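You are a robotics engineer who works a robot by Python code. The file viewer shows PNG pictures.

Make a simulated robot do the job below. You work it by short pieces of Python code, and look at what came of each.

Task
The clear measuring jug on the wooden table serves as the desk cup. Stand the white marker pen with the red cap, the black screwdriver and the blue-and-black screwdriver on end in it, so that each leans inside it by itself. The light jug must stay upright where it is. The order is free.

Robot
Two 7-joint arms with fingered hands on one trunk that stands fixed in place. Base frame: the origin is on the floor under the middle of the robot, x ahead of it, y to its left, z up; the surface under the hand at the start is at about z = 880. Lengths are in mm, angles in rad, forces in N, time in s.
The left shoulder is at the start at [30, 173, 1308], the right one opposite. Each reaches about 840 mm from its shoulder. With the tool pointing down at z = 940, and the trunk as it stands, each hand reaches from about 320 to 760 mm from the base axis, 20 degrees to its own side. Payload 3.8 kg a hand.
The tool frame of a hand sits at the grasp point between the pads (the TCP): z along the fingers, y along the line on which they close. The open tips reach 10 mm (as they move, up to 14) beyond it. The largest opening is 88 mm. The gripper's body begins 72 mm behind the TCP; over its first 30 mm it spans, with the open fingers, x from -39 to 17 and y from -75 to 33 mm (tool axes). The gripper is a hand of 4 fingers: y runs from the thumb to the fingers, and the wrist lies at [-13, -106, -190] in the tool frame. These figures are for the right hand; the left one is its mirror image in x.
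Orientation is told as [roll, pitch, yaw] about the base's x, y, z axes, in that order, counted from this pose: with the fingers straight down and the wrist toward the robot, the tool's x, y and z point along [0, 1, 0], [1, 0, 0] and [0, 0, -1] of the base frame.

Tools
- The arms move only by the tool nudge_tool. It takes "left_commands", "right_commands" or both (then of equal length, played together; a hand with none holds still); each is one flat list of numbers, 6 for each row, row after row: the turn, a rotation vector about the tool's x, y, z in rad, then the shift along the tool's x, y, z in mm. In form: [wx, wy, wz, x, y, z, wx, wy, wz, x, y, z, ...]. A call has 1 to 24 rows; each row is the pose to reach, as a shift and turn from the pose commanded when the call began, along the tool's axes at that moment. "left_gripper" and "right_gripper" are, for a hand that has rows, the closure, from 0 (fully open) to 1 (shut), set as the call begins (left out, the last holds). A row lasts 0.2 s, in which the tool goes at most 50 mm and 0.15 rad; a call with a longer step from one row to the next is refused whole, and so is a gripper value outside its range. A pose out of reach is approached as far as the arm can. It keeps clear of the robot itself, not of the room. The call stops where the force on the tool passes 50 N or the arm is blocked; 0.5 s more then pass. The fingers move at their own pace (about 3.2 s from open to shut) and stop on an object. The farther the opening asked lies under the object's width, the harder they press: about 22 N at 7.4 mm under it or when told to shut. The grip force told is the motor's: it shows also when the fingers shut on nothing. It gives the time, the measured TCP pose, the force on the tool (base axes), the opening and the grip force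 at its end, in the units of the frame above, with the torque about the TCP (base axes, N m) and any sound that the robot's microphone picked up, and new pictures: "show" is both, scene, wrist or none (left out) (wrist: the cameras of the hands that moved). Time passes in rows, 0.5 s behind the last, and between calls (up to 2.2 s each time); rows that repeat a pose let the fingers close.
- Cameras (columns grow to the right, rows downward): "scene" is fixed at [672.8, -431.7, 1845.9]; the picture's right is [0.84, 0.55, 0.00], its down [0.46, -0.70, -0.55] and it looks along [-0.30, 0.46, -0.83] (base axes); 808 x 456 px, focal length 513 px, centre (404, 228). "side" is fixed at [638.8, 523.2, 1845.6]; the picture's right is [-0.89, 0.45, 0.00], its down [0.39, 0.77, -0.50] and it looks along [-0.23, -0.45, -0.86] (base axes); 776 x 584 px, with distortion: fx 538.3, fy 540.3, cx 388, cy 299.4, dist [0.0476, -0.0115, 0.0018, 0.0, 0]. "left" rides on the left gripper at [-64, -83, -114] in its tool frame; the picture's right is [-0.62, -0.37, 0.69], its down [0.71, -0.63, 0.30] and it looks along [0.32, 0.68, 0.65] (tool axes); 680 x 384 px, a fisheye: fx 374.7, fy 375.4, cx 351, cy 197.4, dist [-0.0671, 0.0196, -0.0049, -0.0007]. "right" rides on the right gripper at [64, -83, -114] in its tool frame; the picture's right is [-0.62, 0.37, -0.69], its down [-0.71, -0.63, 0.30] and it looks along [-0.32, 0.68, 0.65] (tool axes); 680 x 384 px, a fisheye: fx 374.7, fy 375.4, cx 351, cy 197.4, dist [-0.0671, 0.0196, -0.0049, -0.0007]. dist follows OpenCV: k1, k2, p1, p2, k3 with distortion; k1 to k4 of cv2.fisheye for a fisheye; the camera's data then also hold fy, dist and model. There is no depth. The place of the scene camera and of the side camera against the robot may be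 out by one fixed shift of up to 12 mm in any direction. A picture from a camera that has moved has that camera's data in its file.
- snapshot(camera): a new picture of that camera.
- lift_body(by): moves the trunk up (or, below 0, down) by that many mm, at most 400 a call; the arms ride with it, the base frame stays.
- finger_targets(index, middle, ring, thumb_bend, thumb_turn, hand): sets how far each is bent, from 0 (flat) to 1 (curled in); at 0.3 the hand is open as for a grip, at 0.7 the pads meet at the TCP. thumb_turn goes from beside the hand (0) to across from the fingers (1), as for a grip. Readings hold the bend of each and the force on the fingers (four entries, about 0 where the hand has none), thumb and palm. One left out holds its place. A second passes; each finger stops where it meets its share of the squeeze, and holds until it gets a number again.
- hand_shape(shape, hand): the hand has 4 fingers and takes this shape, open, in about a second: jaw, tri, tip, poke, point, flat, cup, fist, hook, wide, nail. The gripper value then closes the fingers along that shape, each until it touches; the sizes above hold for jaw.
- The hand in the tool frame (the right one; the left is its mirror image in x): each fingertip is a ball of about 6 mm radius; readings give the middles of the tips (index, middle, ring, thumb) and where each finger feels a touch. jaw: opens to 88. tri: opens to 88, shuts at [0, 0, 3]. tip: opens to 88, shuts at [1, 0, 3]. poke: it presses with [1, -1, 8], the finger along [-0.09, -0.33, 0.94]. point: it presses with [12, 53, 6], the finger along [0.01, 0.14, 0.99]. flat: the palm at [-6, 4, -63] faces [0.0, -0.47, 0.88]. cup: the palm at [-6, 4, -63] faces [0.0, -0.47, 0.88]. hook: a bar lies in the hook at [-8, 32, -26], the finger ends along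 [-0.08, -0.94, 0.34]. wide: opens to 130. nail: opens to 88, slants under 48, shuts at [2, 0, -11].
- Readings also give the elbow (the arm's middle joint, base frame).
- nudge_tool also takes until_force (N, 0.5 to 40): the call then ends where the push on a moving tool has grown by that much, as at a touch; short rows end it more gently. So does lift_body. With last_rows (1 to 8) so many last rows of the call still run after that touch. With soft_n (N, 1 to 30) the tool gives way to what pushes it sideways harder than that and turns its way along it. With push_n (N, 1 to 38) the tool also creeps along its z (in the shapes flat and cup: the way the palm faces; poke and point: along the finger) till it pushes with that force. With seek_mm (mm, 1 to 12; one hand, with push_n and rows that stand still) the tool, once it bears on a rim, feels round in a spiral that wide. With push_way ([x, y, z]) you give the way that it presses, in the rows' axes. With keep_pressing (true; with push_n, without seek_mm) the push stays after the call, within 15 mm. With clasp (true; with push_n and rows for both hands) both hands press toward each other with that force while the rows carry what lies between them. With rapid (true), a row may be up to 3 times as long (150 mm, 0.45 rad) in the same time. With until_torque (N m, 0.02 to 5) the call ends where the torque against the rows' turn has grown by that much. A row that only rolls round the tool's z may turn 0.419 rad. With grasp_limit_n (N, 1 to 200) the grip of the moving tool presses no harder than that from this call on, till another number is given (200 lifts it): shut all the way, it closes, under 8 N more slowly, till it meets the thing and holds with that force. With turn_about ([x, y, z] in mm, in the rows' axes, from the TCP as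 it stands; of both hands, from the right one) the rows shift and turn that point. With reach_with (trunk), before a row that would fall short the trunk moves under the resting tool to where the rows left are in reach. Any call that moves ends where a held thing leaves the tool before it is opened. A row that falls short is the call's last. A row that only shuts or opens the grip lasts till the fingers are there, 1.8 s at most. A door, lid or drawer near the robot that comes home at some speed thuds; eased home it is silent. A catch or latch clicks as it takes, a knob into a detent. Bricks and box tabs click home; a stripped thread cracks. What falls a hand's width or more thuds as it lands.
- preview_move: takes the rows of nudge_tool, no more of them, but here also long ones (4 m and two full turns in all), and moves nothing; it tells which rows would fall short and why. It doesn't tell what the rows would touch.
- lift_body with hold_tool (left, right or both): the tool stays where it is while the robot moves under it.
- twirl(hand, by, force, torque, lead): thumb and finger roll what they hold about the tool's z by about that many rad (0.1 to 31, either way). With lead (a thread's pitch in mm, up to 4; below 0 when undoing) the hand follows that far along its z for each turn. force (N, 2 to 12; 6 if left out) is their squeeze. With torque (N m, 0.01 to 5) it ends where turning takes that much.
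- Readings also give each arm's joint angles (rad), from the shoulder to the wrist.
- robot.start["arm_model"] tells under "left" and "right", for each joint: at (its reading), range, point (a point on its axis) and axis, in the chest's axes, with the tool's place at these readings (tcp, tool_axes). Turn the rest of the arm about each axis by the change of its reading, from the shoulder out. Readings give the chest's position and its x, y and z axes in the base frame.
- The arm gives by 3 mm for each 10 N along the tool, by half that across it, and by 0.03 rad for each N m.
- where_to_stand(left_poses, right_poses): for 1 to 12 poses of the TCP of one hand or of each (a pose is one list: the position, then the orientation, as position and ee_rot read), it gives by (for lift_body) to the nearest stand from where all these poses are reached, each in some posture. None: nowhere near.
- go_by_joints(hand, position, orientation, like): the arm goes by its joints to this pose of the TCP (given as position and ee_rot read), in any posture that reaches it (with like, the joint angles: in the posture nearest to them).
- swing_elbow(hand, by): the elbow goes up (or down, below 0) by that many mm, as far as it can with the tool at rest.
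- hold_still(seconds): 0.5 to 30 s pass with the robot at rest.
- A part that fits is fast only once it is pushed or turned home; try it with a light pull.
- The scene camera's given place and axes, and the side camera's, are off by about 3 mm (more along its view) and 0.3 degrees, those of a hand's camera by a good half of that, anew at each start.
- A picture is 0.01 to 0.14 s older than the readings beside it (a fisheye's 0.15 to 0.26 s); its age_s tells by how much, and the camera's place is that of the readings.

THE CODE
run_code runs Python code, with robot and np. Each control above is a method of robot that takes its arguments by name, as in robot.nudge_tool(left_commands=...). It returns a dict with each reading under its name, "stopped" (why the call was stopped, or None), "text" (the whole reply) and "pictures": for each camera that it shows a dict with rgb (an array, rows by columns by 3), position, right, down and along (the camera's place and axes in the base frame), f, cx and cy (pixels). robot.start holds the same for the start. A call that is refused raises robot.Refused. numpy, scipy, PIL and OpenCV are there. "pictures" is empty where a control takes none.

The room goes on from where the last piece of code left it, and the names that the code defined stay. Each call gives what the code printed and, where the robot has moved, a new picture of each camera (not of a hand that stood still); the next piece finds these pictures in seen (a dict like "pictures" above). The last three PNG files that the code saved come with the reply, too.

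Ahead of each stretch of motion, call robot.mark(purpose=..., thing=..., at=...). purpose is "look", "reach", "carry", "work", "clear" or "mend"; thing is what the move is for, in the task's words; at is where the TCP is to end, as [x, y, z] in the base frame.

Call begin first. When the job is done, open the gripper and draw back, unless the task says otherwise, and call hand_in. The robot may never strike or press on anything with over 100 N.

Request:
begin()

```text
The code runs in /workdir/runs/start0.
t: 0.0
left_position: [506.8, 345.9, 1276.5]
left_ee_rot: [0.0, 0.002, 0.001]
left_contact_force: [-0.2, -0.1, 0.9]
left_ft_torque: [0.0, 0.02, -0.03]
left_gripper_width: 87.3
left_grasp_force: 0.1
left_shape: jaw
left_bend: [0.3, 0.3, 0.3, 0.3, 0.97]
left_finger forces: [0.0, 0.1, 0.1, 0.1, 0.0, 0.1]
left_fingertips: [[-5.2, 49.5, 1.8], [8.3, 50.2, 3.5], [23.5, 50.2, -0.2], [-0.2, -49.9, 1.1]]
left_joint angles: [0.195, 0.222, -0.136, 1.787, -0.105, 0.417, -0.356]
left_elbow: [130.9, 301.7, 1586.1]
right_position: [599.7, -101.8, 1295.5]
right_ee_rot: [-0.001, 0.001, -0.001]
right_contact_force: [0.1, 0.2, 0.4]
right_ft_torque: [-0.02, -0.01, 0.03]
right_gripper_width: 87.6
right_grasp_force: 0.1
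right_shape: jaw
right_bend: [0.3, 0.3, 0.3, 0.3, 0.97]
right_finger forces: [0.1, 0.0, 0.1, 0.1, 0.0, 0.0]
right_fingertips: [[5.0, 48.2, 1.8], [-8.5, 49.2, 2.6], [-22.9, 49.8, 0.0], [-0.6, -50.3, 0.5]]
right_joint angles: [-0.74, 0.667, -0.759, 1.511, 0.04, 0.503, 0.093]
right_elbow: [207.3, -131.3, 1572.4]
trunk travel left (down, up): [-315.0, 275.0]
chest position: [0.1, 0.9, 1307.4]
chest axes: [[1.0, 0.0, -0.0003], [0.0, 1.0, -0.0001], [0.0003, 0.0001, 1.0]]
at 0 s; pictures: scene, right, left, side
```

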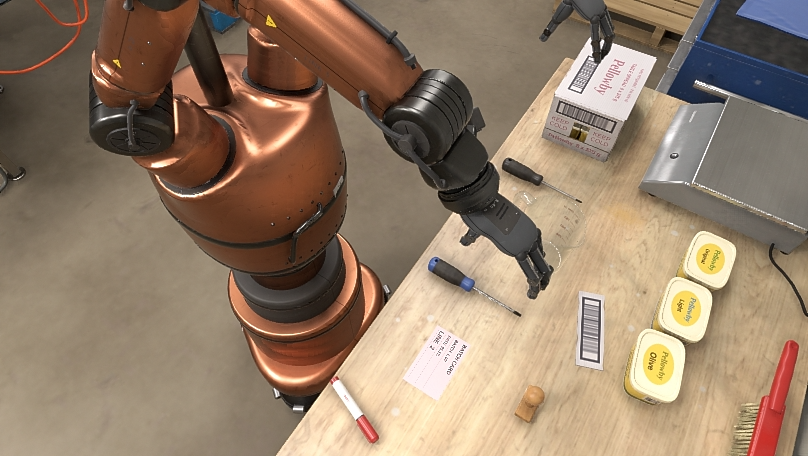

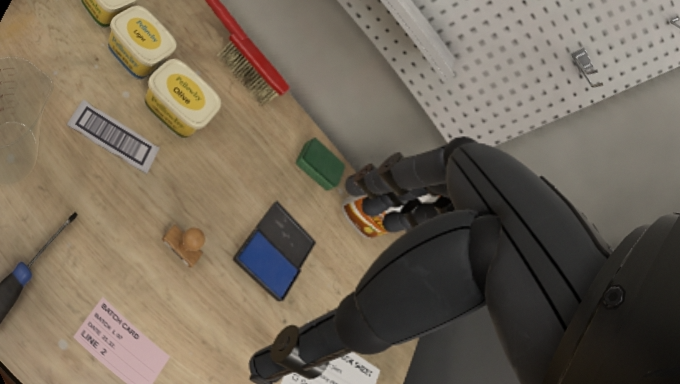

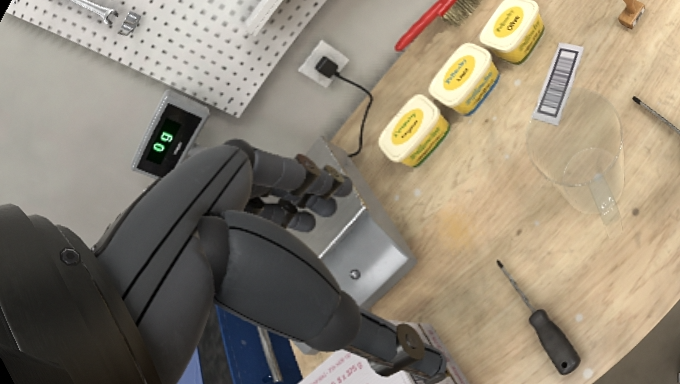

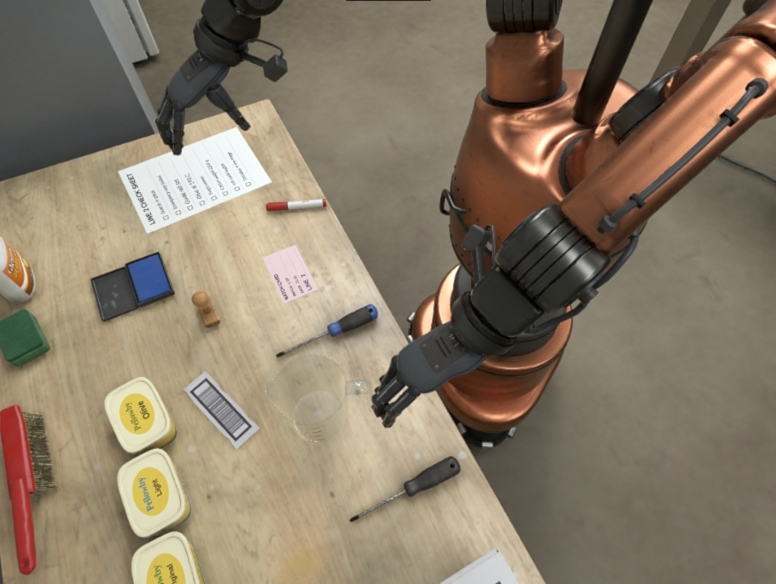

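```python
import cv2, numpy as np
from PIL import Image
S=robot.start
print(S.keys())
for k,p in S['pictures'].items():
    print(k,{a:(b if a!='rgb' else b.shape) for a,b in p.items()})
print(S['arm_model'])
def crop(p,x0,y0,x1,y1,s,name):
    im=Image.fromarray(np.asarray(p['rgb']).astype(np.uint8)).crop((x0,y0,x1,y1)).resize(((x1-x0)*s,(y1-y0)*s),Image.BICUBIC); im.save(name)
P=S['pictures']
crop(P['side'],240,280,480,540,4,'a.png')
crop(P['scene'],410,130,630,340,5,'b.png')
crop(P['left'],470,60,680,384,4,'c.png')
```

```text
dict_keys(['stopped', 'text', 't', 'left_position', 'left_ee_rot', 'left_contact_force', 'left_ft_torque', 'left_gripper_width', 'left_grasp_force', 'left_shape', 'left_bend', 'left_finger forces', 'left_fingertips', 'left_joint angles', 'left_elbow', 'right_position', 'right_ee_rot', 'right_contact_force', 'right_ft_torque', 'right_gripper_width', 'right_grasp_force', 'right_shape', 'right_bend', 'right_finger forces', 'right_fingertips', 'right_joint angles', 'right_elbow', 'trunk travel left (down, up)', 'chest position', 'chest axes', 'pictures', 'arm_model'])
scene {'position': array([ 672.8, -431.7, 1845.9]), 'right': array([0.8378, 0.5459, 0.    ]), 'down': array([ 0.455 , -0.6983, -0.5526]), 'along': array([-0.3017,  0.463 , -0.8334]), 'f': 513.3, 'cx': 404.0, 'cy': 228.0, 'age_s': 0.103, 'rgb': (456, 808, 3)}
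right {'position': array([ 516.2,  -38.1, 1409.6]), 'right': array([ 0.3703, -0.6194,  0.6922]), 'down': array([-0.6296, -0.7153, -0.3033]), 'along': array([ 0.6831, -0.3235, -0.6549]), 'f': 374.7, 'cx': 351.0, 'cy': 197.4, 'fy': 375.4, 'dist': array([-0.0671,  0.0196, -0.0049, -0.0007]), 'model': 'fisheye', 'age_s': 0.234, 'rgb': (384, 680, 3)}
left {'position': array([ 423.8,  282. , 1391.7]), 'right': array([-0.3683, -0.6194, -0.6933]), 'down': array([-0.6288,  0.7153, -0.3049]), 'along': array([ 0.6848,  0.3235, -0.653 ]), 'f': 374.7, 'cx': 351.0, 'cy': 197.4, 'fy': 375.4, 'dist': array([-0.0671,  0.0196, -0.0049, -0.0007]), 'model': 'fisheye', 'age_s': 0.166, 'rgb': (384, 680, 3)}
side {'position': array([ 638.8,  523.2, 1845.6]), 'right': array([-0.8934,  0.4493,  0.    ]), 'down': array([ 0.3882,  0.772 , -0.5034]), 'along': array([-0.2262, -0.4497, -0.8641]), 'f': 538.3, 'cx': 388.0, 'cy': 299.4, 'fy': 540.3, 'dist': array([ 0.0476, -0.0115,  0.0018,  0.    ,  0.    ]), 'model': 'radial', 'age_s': 0.13, 'rgb': (584, 776, 3)}
{'left': {'at': [0.19565, 0.22148, -0.13683, 1.78774, -0.1042, 0.41748, -0.35675], 'range': [[-2.25147, 2.25147], [-1.46608, 2.05949], [-2.56563, 2.56563], [0.03491, 2.56563], [-2.86234, 2.86234], [-2.00713, 2.00713], [-3.00197, 3.00197]], 'point': [[29.7, 119.1, -148.3], [29.6, 173.3, 0.3], [50.5, 209.6, 87.5], [131.7, 302.2, 279.9], [227.5, 330.4, 261.0], [400.3, 359.0, 159.6], [442.4, 359.0, 103.7]], 'axis': [[-0.0003, 0.3428, 0.9394], [-0.1943, 0.9215, -0.3363], [-0.2153, -0.3746, -0.9019], [-0.3231, 0.8988, -0.2962], [-0.8536, -0.1416, 0.5013], [-0.2788, 0.9371, -0.2101], [-0.602, -0.0001, 0.7986]], 'slides': [False, False, False, False, False, False, False], 'tcp': [506.2, 346.5, -30.2], 'tool_axes': [[0.0, 1.0, 0.0001], [1.0, 0.0, 0.0002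], [0.0002, 0.0001, -1.0]]}, 'right': {'at': [-0.74054, 0.66724, -0.75992, 1.51128, 0.03997, 0.503, 0.09233], 'range': [[-2.25147, 2.25147], [-1.46608, 2.05949], [-2.56563, 2.56563], [0.03491, 2.56563], [-2.86234, 2.86234], [-2.00713, 2.00713], [-3.00197, 3.00197]], 'point': [[29.7, -119.3, -148.3], [29.6, -173.6, 0.3], [73.8, -161.7, 85.5], [208.2, -132.7, 267.9], [309.3, -124.2, 261.0], [493.6, -115.2, 177.9], [535.7, -115.2, 122.0]], 'axis': [[0.0003, 0.343, -0.9394], [-0.6748, 0.6933, 0.253], [0.4565, 0.1228, 0.8812], [-0.0896, 0.9917, -0.0917], [0.9108, 0.0443, -0.4106], [-0.0735, 0.9958, -0.0555], [0.6021, -0.0001, -0.7984]], 'slides': [False, False, False, False, False, False, False], 'tcp': [599.6, -102.6, -11.9], 'tool_axes': [[0.0001, 1.0, 0.0], [1.0, -0.0001, 0.0004], [0.0004, 0.0, -1.0]]}}
at 0 s; pictures: a.png, b.png, c.png
```

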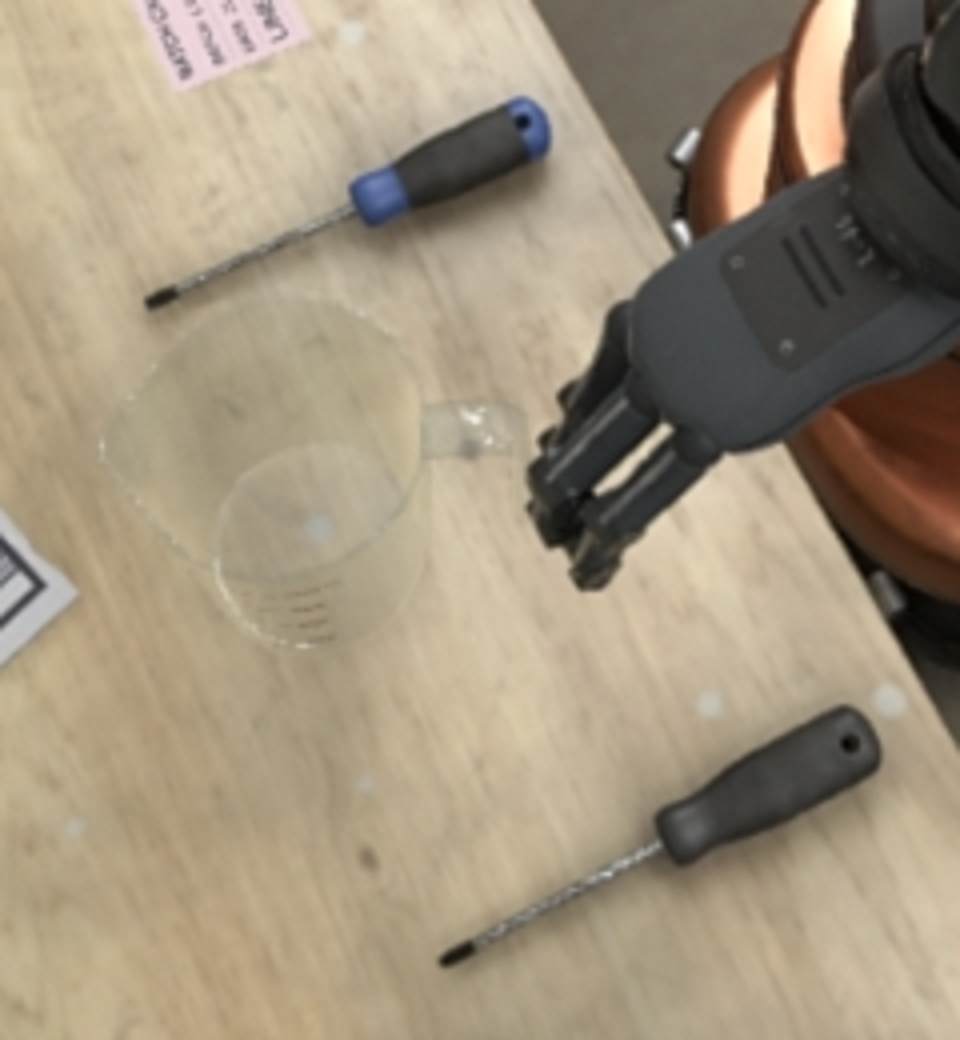

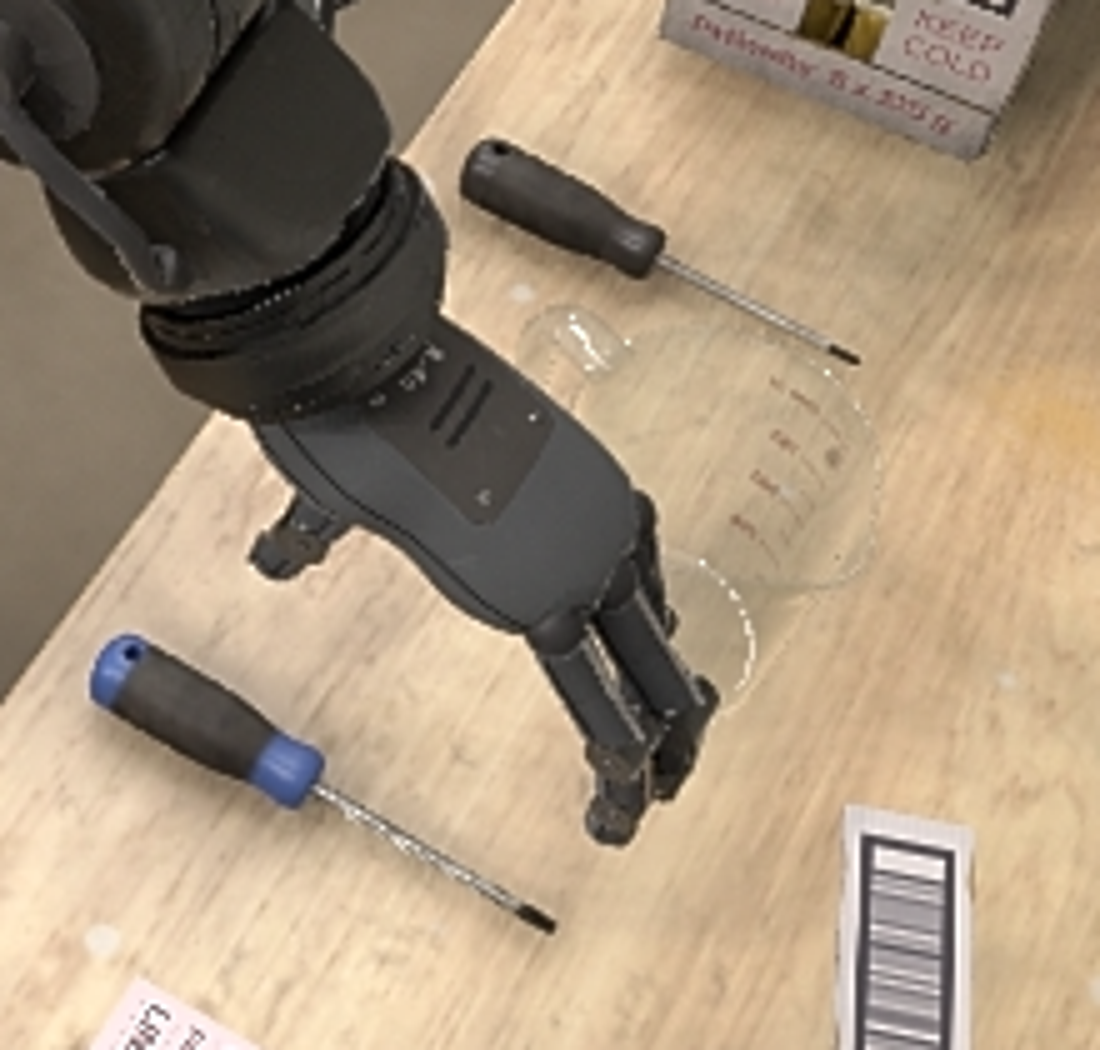

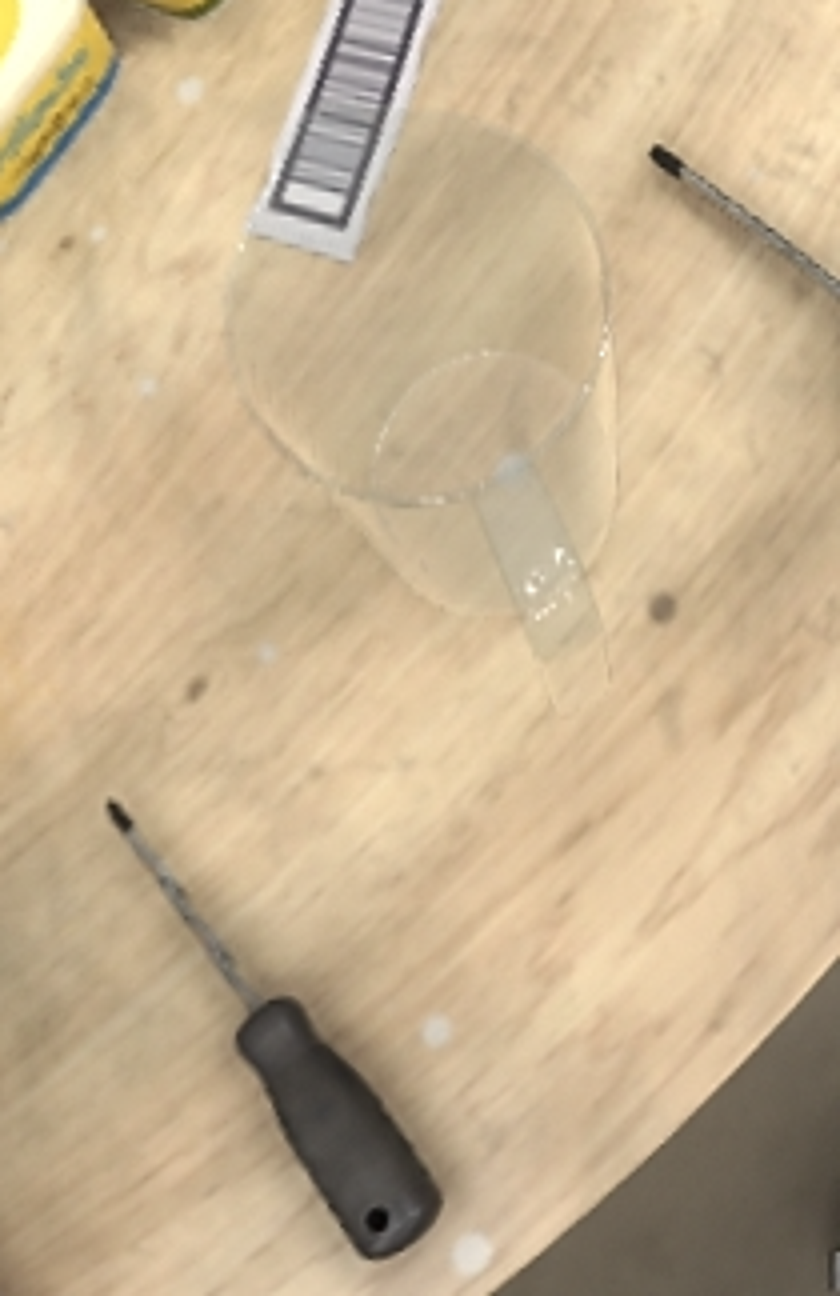

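```python
from scipy.spatial.transform import Rotation as Rot, Slerp
from scipy.optimize import least_squares
np.set_printoptions(precision=2,suppress=True,linewidth=160)
def KD(p):
    K=np.array([[p['f'],0,p['cx']],[0,p.get('fy',p['f']),p['cy']],[0,0,1.]]); return K,p.get('dist'),p.get('model')
def Rc(p):
    M=np.array([p['right'],p['down'],p['along']],float).T
    u,s,vt=np.linalg.svd(M); return u@vt
def ray(p,uv):
    K,D,m=KD(p); a=np.array(uv,float).reshape(1,1,2)
    if m=='fisheye': n=cv2.fisheye.undistortPoints(a,K,np.array(D,float))
    elif m: n=cv2.undistortPoints(a,K,np.array(D,float))
    else: n=cv2.undistortPoints(a,K,None)
    d=Rc(p)@np.array([*n.ravel(),1.]); return np.array(p['position'],float),d/np.linalg.norm(d)
def proj(p,X):
    K,D,m=KD(p); X=np.atleast_2d(np.array(X,float)); c=(X-p['position'])@Rc(p)
    if m=='fisheye':
        r=np.hypot(c[:,0],c[:,1]); th=np.arctan2(r,c[:,2]); td=th*(1+D[0]*th**2+D[1]*th**4+D[2]*th**6+D[3]*th**8)
        return np.c_[K[0,0]*td*c[:,0]/r+K[0,2],K[1,1]*td*c[:,1]/r+K[1,2]]
    return cv2.projectPoints(c.reshape(-1,1,3),np.zeros(3),np.zeros(3),K,np.array(D,float) if m else None)[0].reshape(-1,2)
def onz(p,uv,z):
    o,d=ray(p,uv); return o+d*(z-o[2])/d[2]
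def tri(obs):
    A=np.zeros((3,3));b=np.zeros(3);rs=[ray(p,uv) for p,uv in obs]
    for o,d in rs:
        M=np.eye(3)-np.outer(d,d);A+=M;b+=M@o
    X=np.linalg.solve(A,b); return X,[round(float(np.linalg.norm(np.cross(X-o,d))),1) for o,d in rs]
sd=lambda x,y:(P['side'],(240+x/4,280+y/4))
sc=lambda x,y:(P['scene'],(410+x/5,130+y/5))
lf=lambda x,y:(P['left'],(470+x/4,60+y/4))
pts={'blk tip':[sd(440,962),sc(860,361),lf(110,800)],
'blk hole':[sd(850,742),sc(499,150),lf(377,1219)],
'blk neck':[sd(664,845),sc(657,260),lf(258,1008)],
'blue tip':[sd(145,303),sc(555,929),lf(652,150)],
'blue hole':[sd(523,122),sc(131,654)],
'blue neck':[sd(356,208),sc(314,788)],
'spot':[sd(710,704),sc(522,294),lf(436,1031)],
}
for k,o in pts.items():
    print(k,tri(o), tri(o[:2]), [onz(p,uv,880) for p,uv in o] if k=='spot' else '')
crop(P['side'],250,180,350,230,10,'a.png')
crop(P['scene'],310,360,410,456,9,'b.png')
crop(P['right'],0,30,200,384,4,'c.png')
```

```text
blk tip (array([631.78, 375.51, 898.34]), [2.1, 1.4, 2.7]) (array([633.03, 374.35, 901.2 ]), [0.1, 0.1]) 
blk hole (array([444.05, 378.89, 924.23]), [1.4, 0.9, 1.5]) (array([444.23, 377.91, 924.4 ]), [0.8, 0.8]) 
blk neck (array([530.87, 376.43, 903.3 ]), [0.5, 0.4, 0.8]) (array([530.89, 375.93, 903.35]), [0.2, 0.2]) 
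blue tip (array([637.82,  48.24, 893.35]), [5.0, 1.3, 4.9]) (array([638.55,  45.65, 899.34]), [0.7, 0.7]) 
blue hole (array([438.64,  49.72, 921.91]), [0.1, 0.1]) (array([438.64,  49.72, 921.91]), [0.1, 0.1]) 
blue neck (array([528.75,  46.44, 902.88]), [0.6, 0.6]) (array([528.75,  46.44, 902.88]), [0.6, 0.6]) 
spot (array([484.03, 333.44, 891.52]), [2.0, 0.6, 2.4]) (array([484.73, 331.78, 892.66]), [0.2, 0.2]) [array([482.83, 329.25, 880.  ]), array([482.07, 341.94, 880.  ]), array([484.48, 336.95, 880.  ])]
at 0 s; pictures: a.png, b.png, c.png
```

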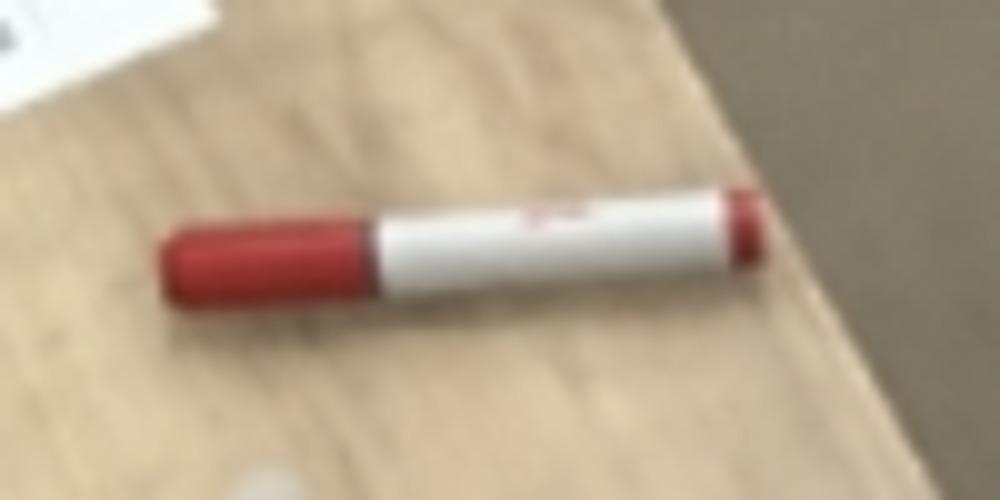

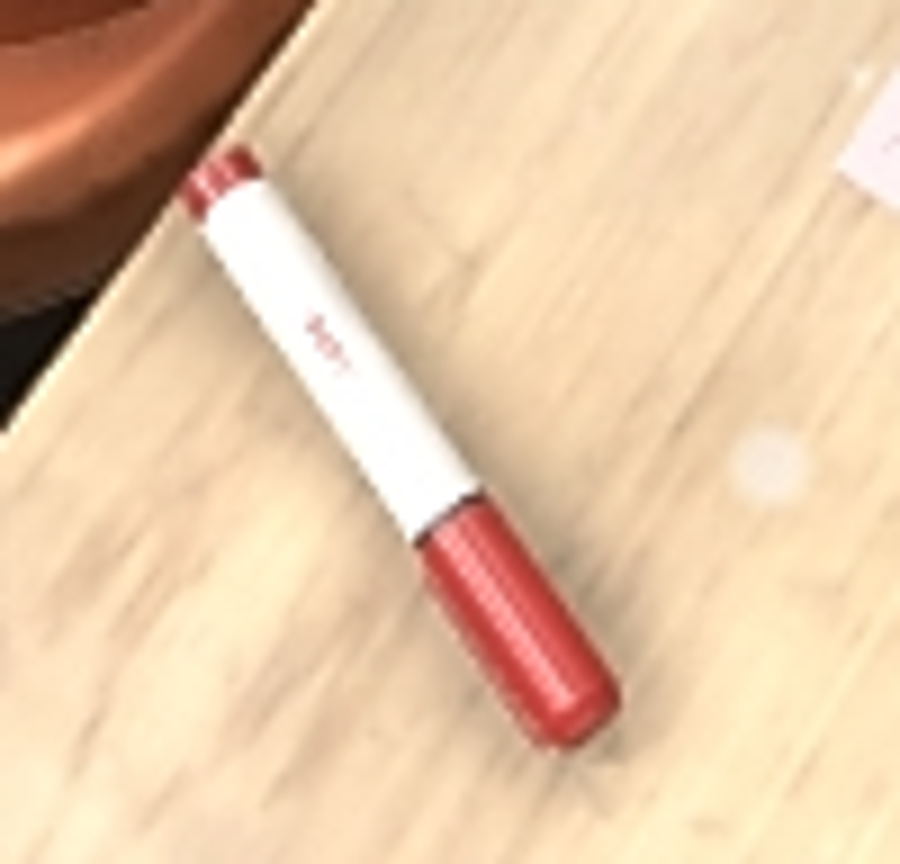

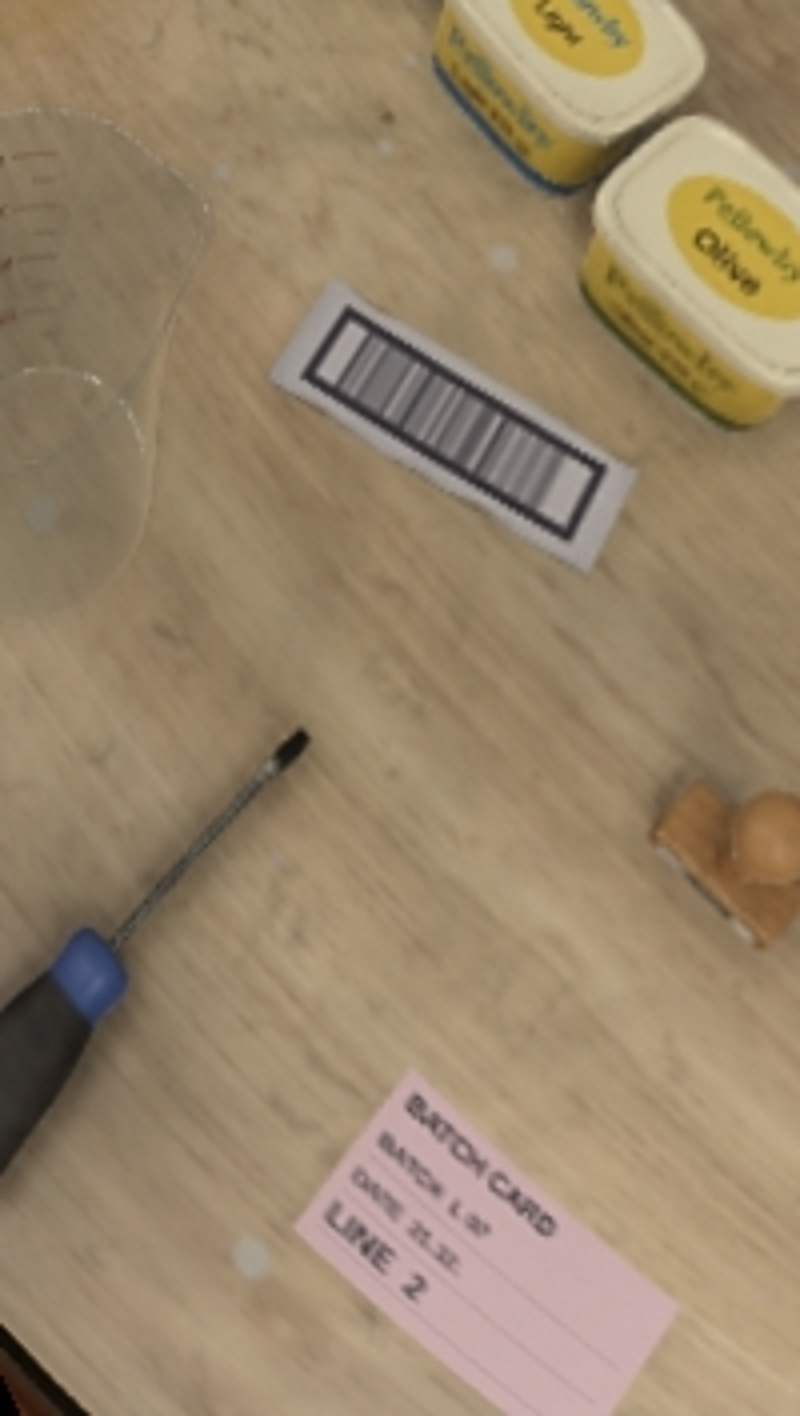

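```python
def rect(p,z,x0,x1,y0,y1,res=1.0):
    xs=np.arange(x1,x0,-res); ys=np.arange(y1,y0,-res)
    X,Y=np.meshgrid(xs,ys,indexing='ij')
    uv=proj(p,np.c_[X.ravel(),Y.ravel(),np.full(X.size,z)]).reshape(*X.shape,2).astype(np.float32)-0.5
    return cv2.remap(np.asarray(p['rgb']).astype(np.uint8),uv[...,0],uv[...,1],cv2.INTER_CUBIC)
ims={k:rect(P[k],880,380,900,-350,480) for k in P}
Image.fromarray(np.vstack([np.hstack([ims['scene'],ims['side']]),np.hstack([ims['left'],ims['right']])])).save('a.png')
rt=lambda x,y:(P['right'],(0+x/4,30+y/4))
for k,o in {'jugdot':[lf(513,467),rt(42,514)],'spotA':[lf(190,91),rt(503,259)],'blue tip':[lf(652,150),rt(307,733)],'dk':[lf(66,243),rt(387,117)],'spotB':[lf(148,386),rt(224,172)],'bc1':[lf(269,208),rt(349,305)],'bc2':[lf(346,230),rt(301,379)]}.items():
    print(k,tri(o))
```

```text
jugdot (array([603.58, 185.87, 885.05]), [2.8, 2.8])
spotA (array([827.64, 147.06, 882.36]), [2.7, 2.7])
blue tip (array([635.8 ,  50.47, 887.64]), [2.1, 2.1])
dk (array([823.9 , 237.26, 883.78]), [2.7, 2.7])
spotB (array([746.6 , 259.68, 881.79]), [2.3, 2.3])
bc1 (array([756.49, 170.07, 885.03]), [2.0, 2.0])
bc2 (array([721.59, 157.22, 884.73]), [2.5, 2.5])
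at 0 s; pictures: a.png
```

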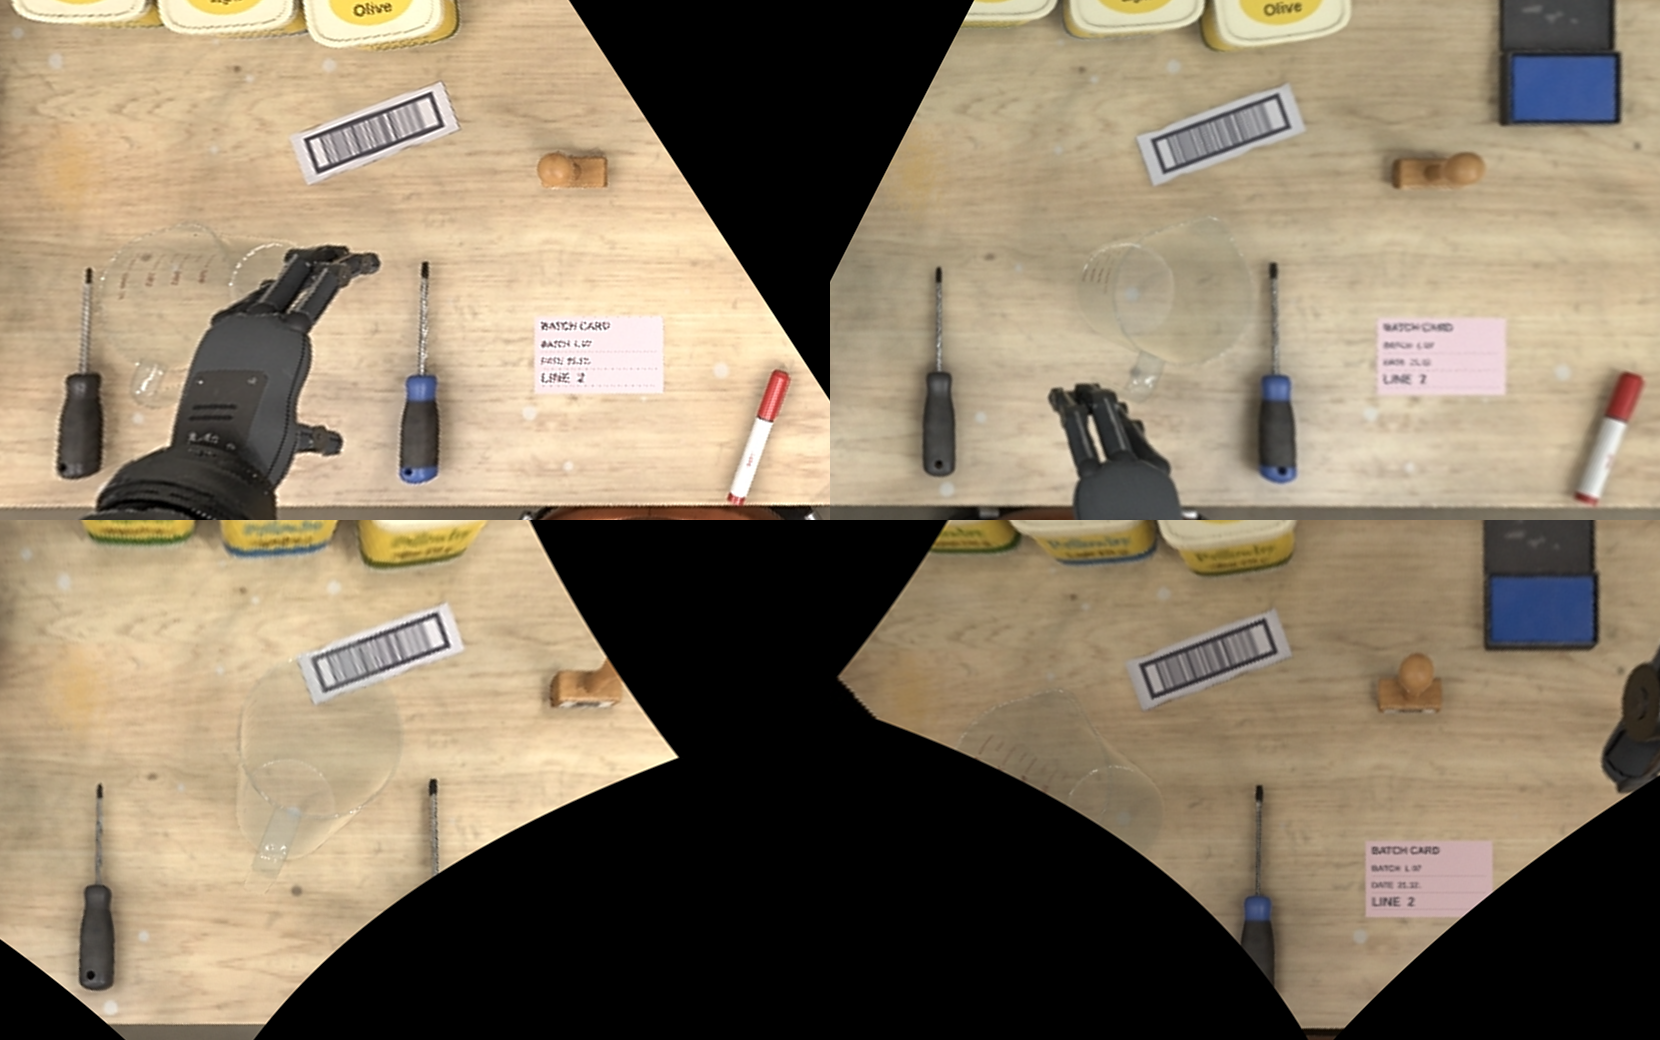

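```python
def gray(im):
    g=cv2.cvtColor(im,cv2.COLOR_RGB2GRAY).astype(np.float32); g=np.log(g+10)
    return cv2.GaussianBlur(g,(0,0),1.5)-cv2.GaussianBlur(g,(0,0),8)
G={k:gray(v) for k,v in ims.items()}
feat=[(252,69),(345,67),(265,80),(228,150),(322,140),(335,172),(452,100),(463,124),(549,320),(675,320),(549,393),(675,393),(580,378),(590,328),(540,413),(733,372),(583,467),(150,417),(117,490),(160,258),(303,294),(178,268),(808,146)]
obs=[]
for fi,(u,v) in enumerate(feat):
    h=13; T=G['side'][v-h:v+h+1,u-h:u+h+1]
    o={'side':proj(P['side'],[900-v,480-u,880])[0]}; info={}
    for k,(du,dv) in {'scene':(-13,0),'left':(-7,-1),'right':(-11,3)}.items():
        m=8; uu,vv=u+du,v+dv
        if vv+h+m+1>520 or uu+h+m+1>830: continue
        if (ims[k][vv-h:vv+h,uu-h:uu+h].sum(2)==0).any(): continue
        W=G[k][vv-h-m:vv+h+m+1,uu-h-m:uu+h+m+1]
        r=cv2.matchTemplate(W,T,cv2.TM_CCOEFF_NORMED); _,mx,_,(a,b)=cv2.minMaxLoc(r)
        if mx<0.75 or a in(0,2*m) or b in (0,2*m): continue
        da=(r[b,a-1]-r[b,a+1])/(2*(r[b,a-1]-2*r[b,a]+r[b,a+1])); db=(r[b-1,a]-r[b+1,a])/(2*(r[b-1,a]-2*r[b,a]+r[b+1,a]))
        U=uu-m+a+da;V=vv-m+b+db
        o[k]=proj(P[k],[900-V,480-U,880])[0]; info[k]=(round(float(U-u),1),round(float(V-v),1),round(mx,2))
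    print((u,v),info)
    if len(o)>1: obs.append(((900-v,480-u),o))
names=['scene','side','left','right']
def adj(p,dt,dr):
    q=dict(p); R=Rot.from_rotvec(dr).as_matrix()@Rc(p); q['position']=np.array(p['position'])+dt; q['right'],q['down'],q['along']=R.T; return q
def cams(x):
    sh=x[24:27]
    return {k:adj(P[k],x[6*i:6*i+3]+(sh if i<2 else 0),x[6*i+3:6*i+6]) for i,k in enumerate(names)}
def res(x):
    C=cams(x); r=[]
    for i,k in enumerate(names):
        s=1 if i<2 else .55
        r+=list(x[6*i:6*i+3]/(2.2*s))+list(x[6*i+3:6*i+6]/(0.004*s))
    r+=list(x[24:27]/6)+[(x[27]-880)/4]
    for j,(xy,o) in enumerate(obs):
        X=[x[28+2*j],x[29+2*j],x[27]]
        for k,uv in o.items(): r+=list((proj(C[k],X)[0]-uv)/0.3)
    return np.array(r)
x0=np.r_[np.zeros(27),880,np.array([o[0] for o in obs],float).ravel()]
sol=least_squares(res,x0,loss='soft_l1',x_scale='jac')
print(sol.x[:24].reshape(4,6)*[1,1,1,57.3,57.3,57.3],sol.x[24:28],np.abs(sol.fun[28:]).mean()*.3)
C=cams(sol.x); X0=sol.x.copy()
```

```text
(252, 69) {'scene': (-14.7, -0.9, 0.99), 'left': (-9.0, 0.7, 0.99), 'right': (-8.4, 7.3, 0.99)}
(345, 67) {'scene': (-14.4, -1.0, 0.89), 'left': (-9.5, 0.9, 0.98), 'right': (-10.0, 7.1, 0.99)}
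(265, 80) {'scene': (-14.9, -0.9, 0.99), 'left': (-9.2, 0.8, 0.99), 'right': (-8.7, 7.2, 0.99)}
(228, 150) {'scene': (-14.0, -0.5, 0.96), 'left': (-8.3, 0.2, 0.97), 'right': (-7.6, 6.2, 0.95)}
(322, 140) {'scene': (-16.9, -0.8, 0.98), 'left': (-9.7, -1.4, 0.97), 'right': (-11.6, 5.1, 0.98)}
(335, 172) {'scene': (-16.6, -0.5, 0.97), 'left': (-9.7, -1.4, 0.98), 'right': (-11.6, 4.8, 0.98)}
(452, 100) {'scene': (-17.0, -1.5, 0.98), 'left': (-10.7, -1.3, 0.99), 'right': (-13.3, 5.3, 0.99)}
(463, 124) {'scene': (-16.8, -1.4, 0.98), 'left': (-10.8, -1.2, 0.99), 'right': (-13.3, 4.9, 0.99)}
(549, 320) {'scene': (-13.2, -1.7, 0.95), 'right': (-12.2, 3.1, 0.98)}
(675, 320) {'scene': (-13.5, -1.9, 0.93), 'right': (-13.5, 2.7, 0.97)}
(549, 393) {'scene': (-12.3, -1.0, 0.94), 'right': (-11.5, 2.4, 0.9)}
(675, 393) {'scene': (-12.7, -1.8, 0.95)}
(580, 378) {'scene': (-12.1, -1.3, 0.96), 'right': (-11.8, 2.6, 0.98)}
(590, 328) {'scene': (-12.5, -1.3, 0.94), 'right': (-12.1, 3.1, 0.98)}
(540, 413) {'scene': (-11.2, -1.3, 0.97), 'right': (-10.5, 2.2, 0.96)}
(733, 372) {'scene': (-11.6, -2.2, 0.98)}
(583, 467) {'scene': (-11.2, -1.2, 0.97)}
(150, 417) {'scene': (-12.8, 0.7, 0.85), 'left': (-7.1, -1.3, 0.97)}
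(117, 490) {}
(160, 258) {'scene': (-13.4, 0.3, 0.92), 'left': (-7.6, -0.2, 0.99)}
(303, 294) {}
(178, 268) {'left': (-7.4, -0.6, 0.96)}
(808, 146) {}
[[-0.44 -0.06 -1.36  0.02  0.25 -0.1 ]
 [ 0.56  0.57  0.47  0.02  0.25  0.15]
 [-0.73  0.06 -0.73  0.1   0.05 -0.03]
 [ 0.68 -0.21  0.75  0.11 -0.21  0.01]] [  0.85   4.65 -10.06 882.51] 0.1251138997630422
at 0 s; pictures: none, as the robot has not moved
```

```python
ZT=882.3
sd=lambda x,y:(C['side'],(240+x/4,280+y/4))
sc=lambda x,y:(C['scene'],(410+x/5,130+y/5))
lf=lambda x,y:(C['left'],(470+x/4,60+y/4))
rt=lambda x,y:(C['right'],(0+x/4,30+y/4))
sd2=lambda x,y:(C['side'],(250+x/10,180+y/10))
sc2=lambda x,y:(C['scene'],(310+x/9,360+y/9))
pts={'blk tip':[sd(440,962),sc(860,361),lf(110,800)],
'blk hole':[sd(850,742),sc(499,150),lf(377,1219)],
'blk neck':[sd(664,845),sc(657,260),lf(258,1008)],
'blk butt':[sd(872,727),sc(466,165),lf(412,1243)],
'blue tip':[sd(145,303),sc(555,929),lf(652,150),rt(307,733)],
'blue hole':[sd(523,122),sc(131,654)],
'blue butt':[sd(548,120),sc(97,662)],
'blue neck':[sd(356,208),sc(314,788),rt(112,948)],
'mk cap':[sd2(160,270),sc2(592,733)],'mk mid':[sd2(375,258),sc2(450,520)],'mk butt':[sd2(765,227),sc2(208,165)],
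'dot':[lf(513,467),rt(42,514),sd(319,528)],
'spout':[sd(100,447),rt(211,215),sc(850,583)],
}
M={}
for k,o in pts.items():
    M[k]=tri(o)[0];print(k,tri(o))
rim=[sd(*a) for a in [(290,291),(340,305),(390,340),(418,390),(421,470),(395,520),(340,565),(280,582),(225,570),(240,300)]]+[lf(*a) for a in [(608,320),(590,385),(540,455),(440,499),(380,500),(320,480),(270,430),(235,370),(227,300),(590,220),(540,152)]]+[sc(*a) for a in [(828,372),(862,420),(879,470),(760,328),(700,320),(628,343)]]+[rt(*a) for a in [(30,109),(100,118),(20,463),(80,440)]]
def fitc(ob,x0):
    f=lambda x:[np.linalg.norm(onz(p,uv,x[2])[:2]-x[:2])-x[3] for p,uv in ob]
    s=least_squares(f,x0,loss='soft_l1'); print(s.x,s.fun); return s.x
RIM=fitc(rim,[603,186,1020,55])
base=[sd(*a) for a in [(218,570),(235,610),(300,647),(222,510),(270,458),(330,443),(390,470)]]+[lf(*a) for a in [(485,352),(420,375),(380,440),(375,500),(550,368),(480,612)]]+[rt(*a) for a in [(30,372),(95,380),(140,440),(145,520),(100,590),(30,620)]]+[sc(*a) for a in [(702,563),(735,595),(753,640),(738,688)]]
BASE=fitc(base,[603,186,885,45])
def circ(c,r,n=60):
    t=np.linspace(0,2*np.pi,n); return np.c_[c[0]+r*np.cos(t),c[1]+r*np.sin(t),np.full(n,c[2])]
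def over(p,box,s,sets,name):
    x0,y0,x1,y1=box
    im=np.array(Image.fromarray(np.asarray(p['rgb']).astype(np.uint8)).crop(box).resize(((x1-x0)*s,(y1-y0)*s),Image.BICUBIC))
    for X in sets:
        for u,v in proj(p,X): cv2.circle(im,(int((u-x0)*s),int((v-y0)*s)),2,(255,0,0),-1)
    Image.fromarray(im).save(name)
over(C['side'],(250,335,390,455),7,[circ(RIM,RIM[3]),circ(BASE,BASE[3])],'a.png')
over(C['left'],(510,70,650,250),5,[circ(RIM,RIM[3]),circ(BASE,BASE[3])],'b.png')
Image.fromarray(np.hstack([rect(C['side'],ZT+14,410,650,350,410,.25),rect(C['left'],ZT+14,410,650,350,410,.25),rect(C['side'],ZT+14,410,650,20,80,.25),rect(C['scene'],ZT+14,410,650,20,80,.25),rect(C['scene'],ZT+9,380,620,-330,-230,.25)])).save('c.png')
```

```text
blk tip (array([630.79, 379.1 , 890.15]), [0.6, 0.3, 0.7])
blk hole (array([442.38, 382.85, 915.08]), [0.4, 1.1, 0.8])
blk neck (array([529.62, 380.21, 894.54]), [1.3, 1.2, 2.0])
blk butt (array([428.4 , 379.99, 899.72]), [0.8, 0.7, 1.3])
blue tip (array([636.43,  51.02, 887.36]), [0.9, 0.2, 1.0, 0.3])
blue hole (array([436.6 ,  54.45, 912.6 ]), [0.5, 0.5])
blue butt (array([422.16,  51.31, 897.51]), [0.1, 0.1])
blue neck (array([526.86,  51.25, 893.01]), [0.2, 0.4, 0.6])
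mk cap (array([ 528.47, -300.08,  892.03]), [0.1, 0.1])
mk mid (array([ 483.2 , -282.76,  891.45]), [0.6, 0.6])
mk butt (array([ 400.6 , -252.62,  891.19]), [0.9, 0.9])
dot (array([604.82, 187.43, 882.62]), [0.9, 0.7, 0.4])
spout (array([ 673.8 ,  168.77, 1023.07]), [0.7, 1.2, 1.7])
[ 608.67  195.66 1025.58   58.73] [ 1.85 -0.66 -1.68 -2.02  0.07  0.85  1.57  1.85 -0.56  1.46 -0.26 -0.27  0.38 -0.41 -0.18 -0.03 -1.66 -0.48  0.04 -0.81 -0.04  0.77 -1.3  -0.14  4.21  3.44
 -0.19 -0.86 -0.43  0.04  1.87]
[607.47 195.26 885.31  47.72] [-1.54 -1.17 -0.68  0.06 -0.29 -0.36 -1.95  0.57  2.91  1.36  0.45 -1.2   0.55 -0.3   0.04 -0.09  2.23  1.01  0.62  0.49  0.1  -0.19 -2.33]
at 0 s; pictures: a.png, b.png, c.png
```

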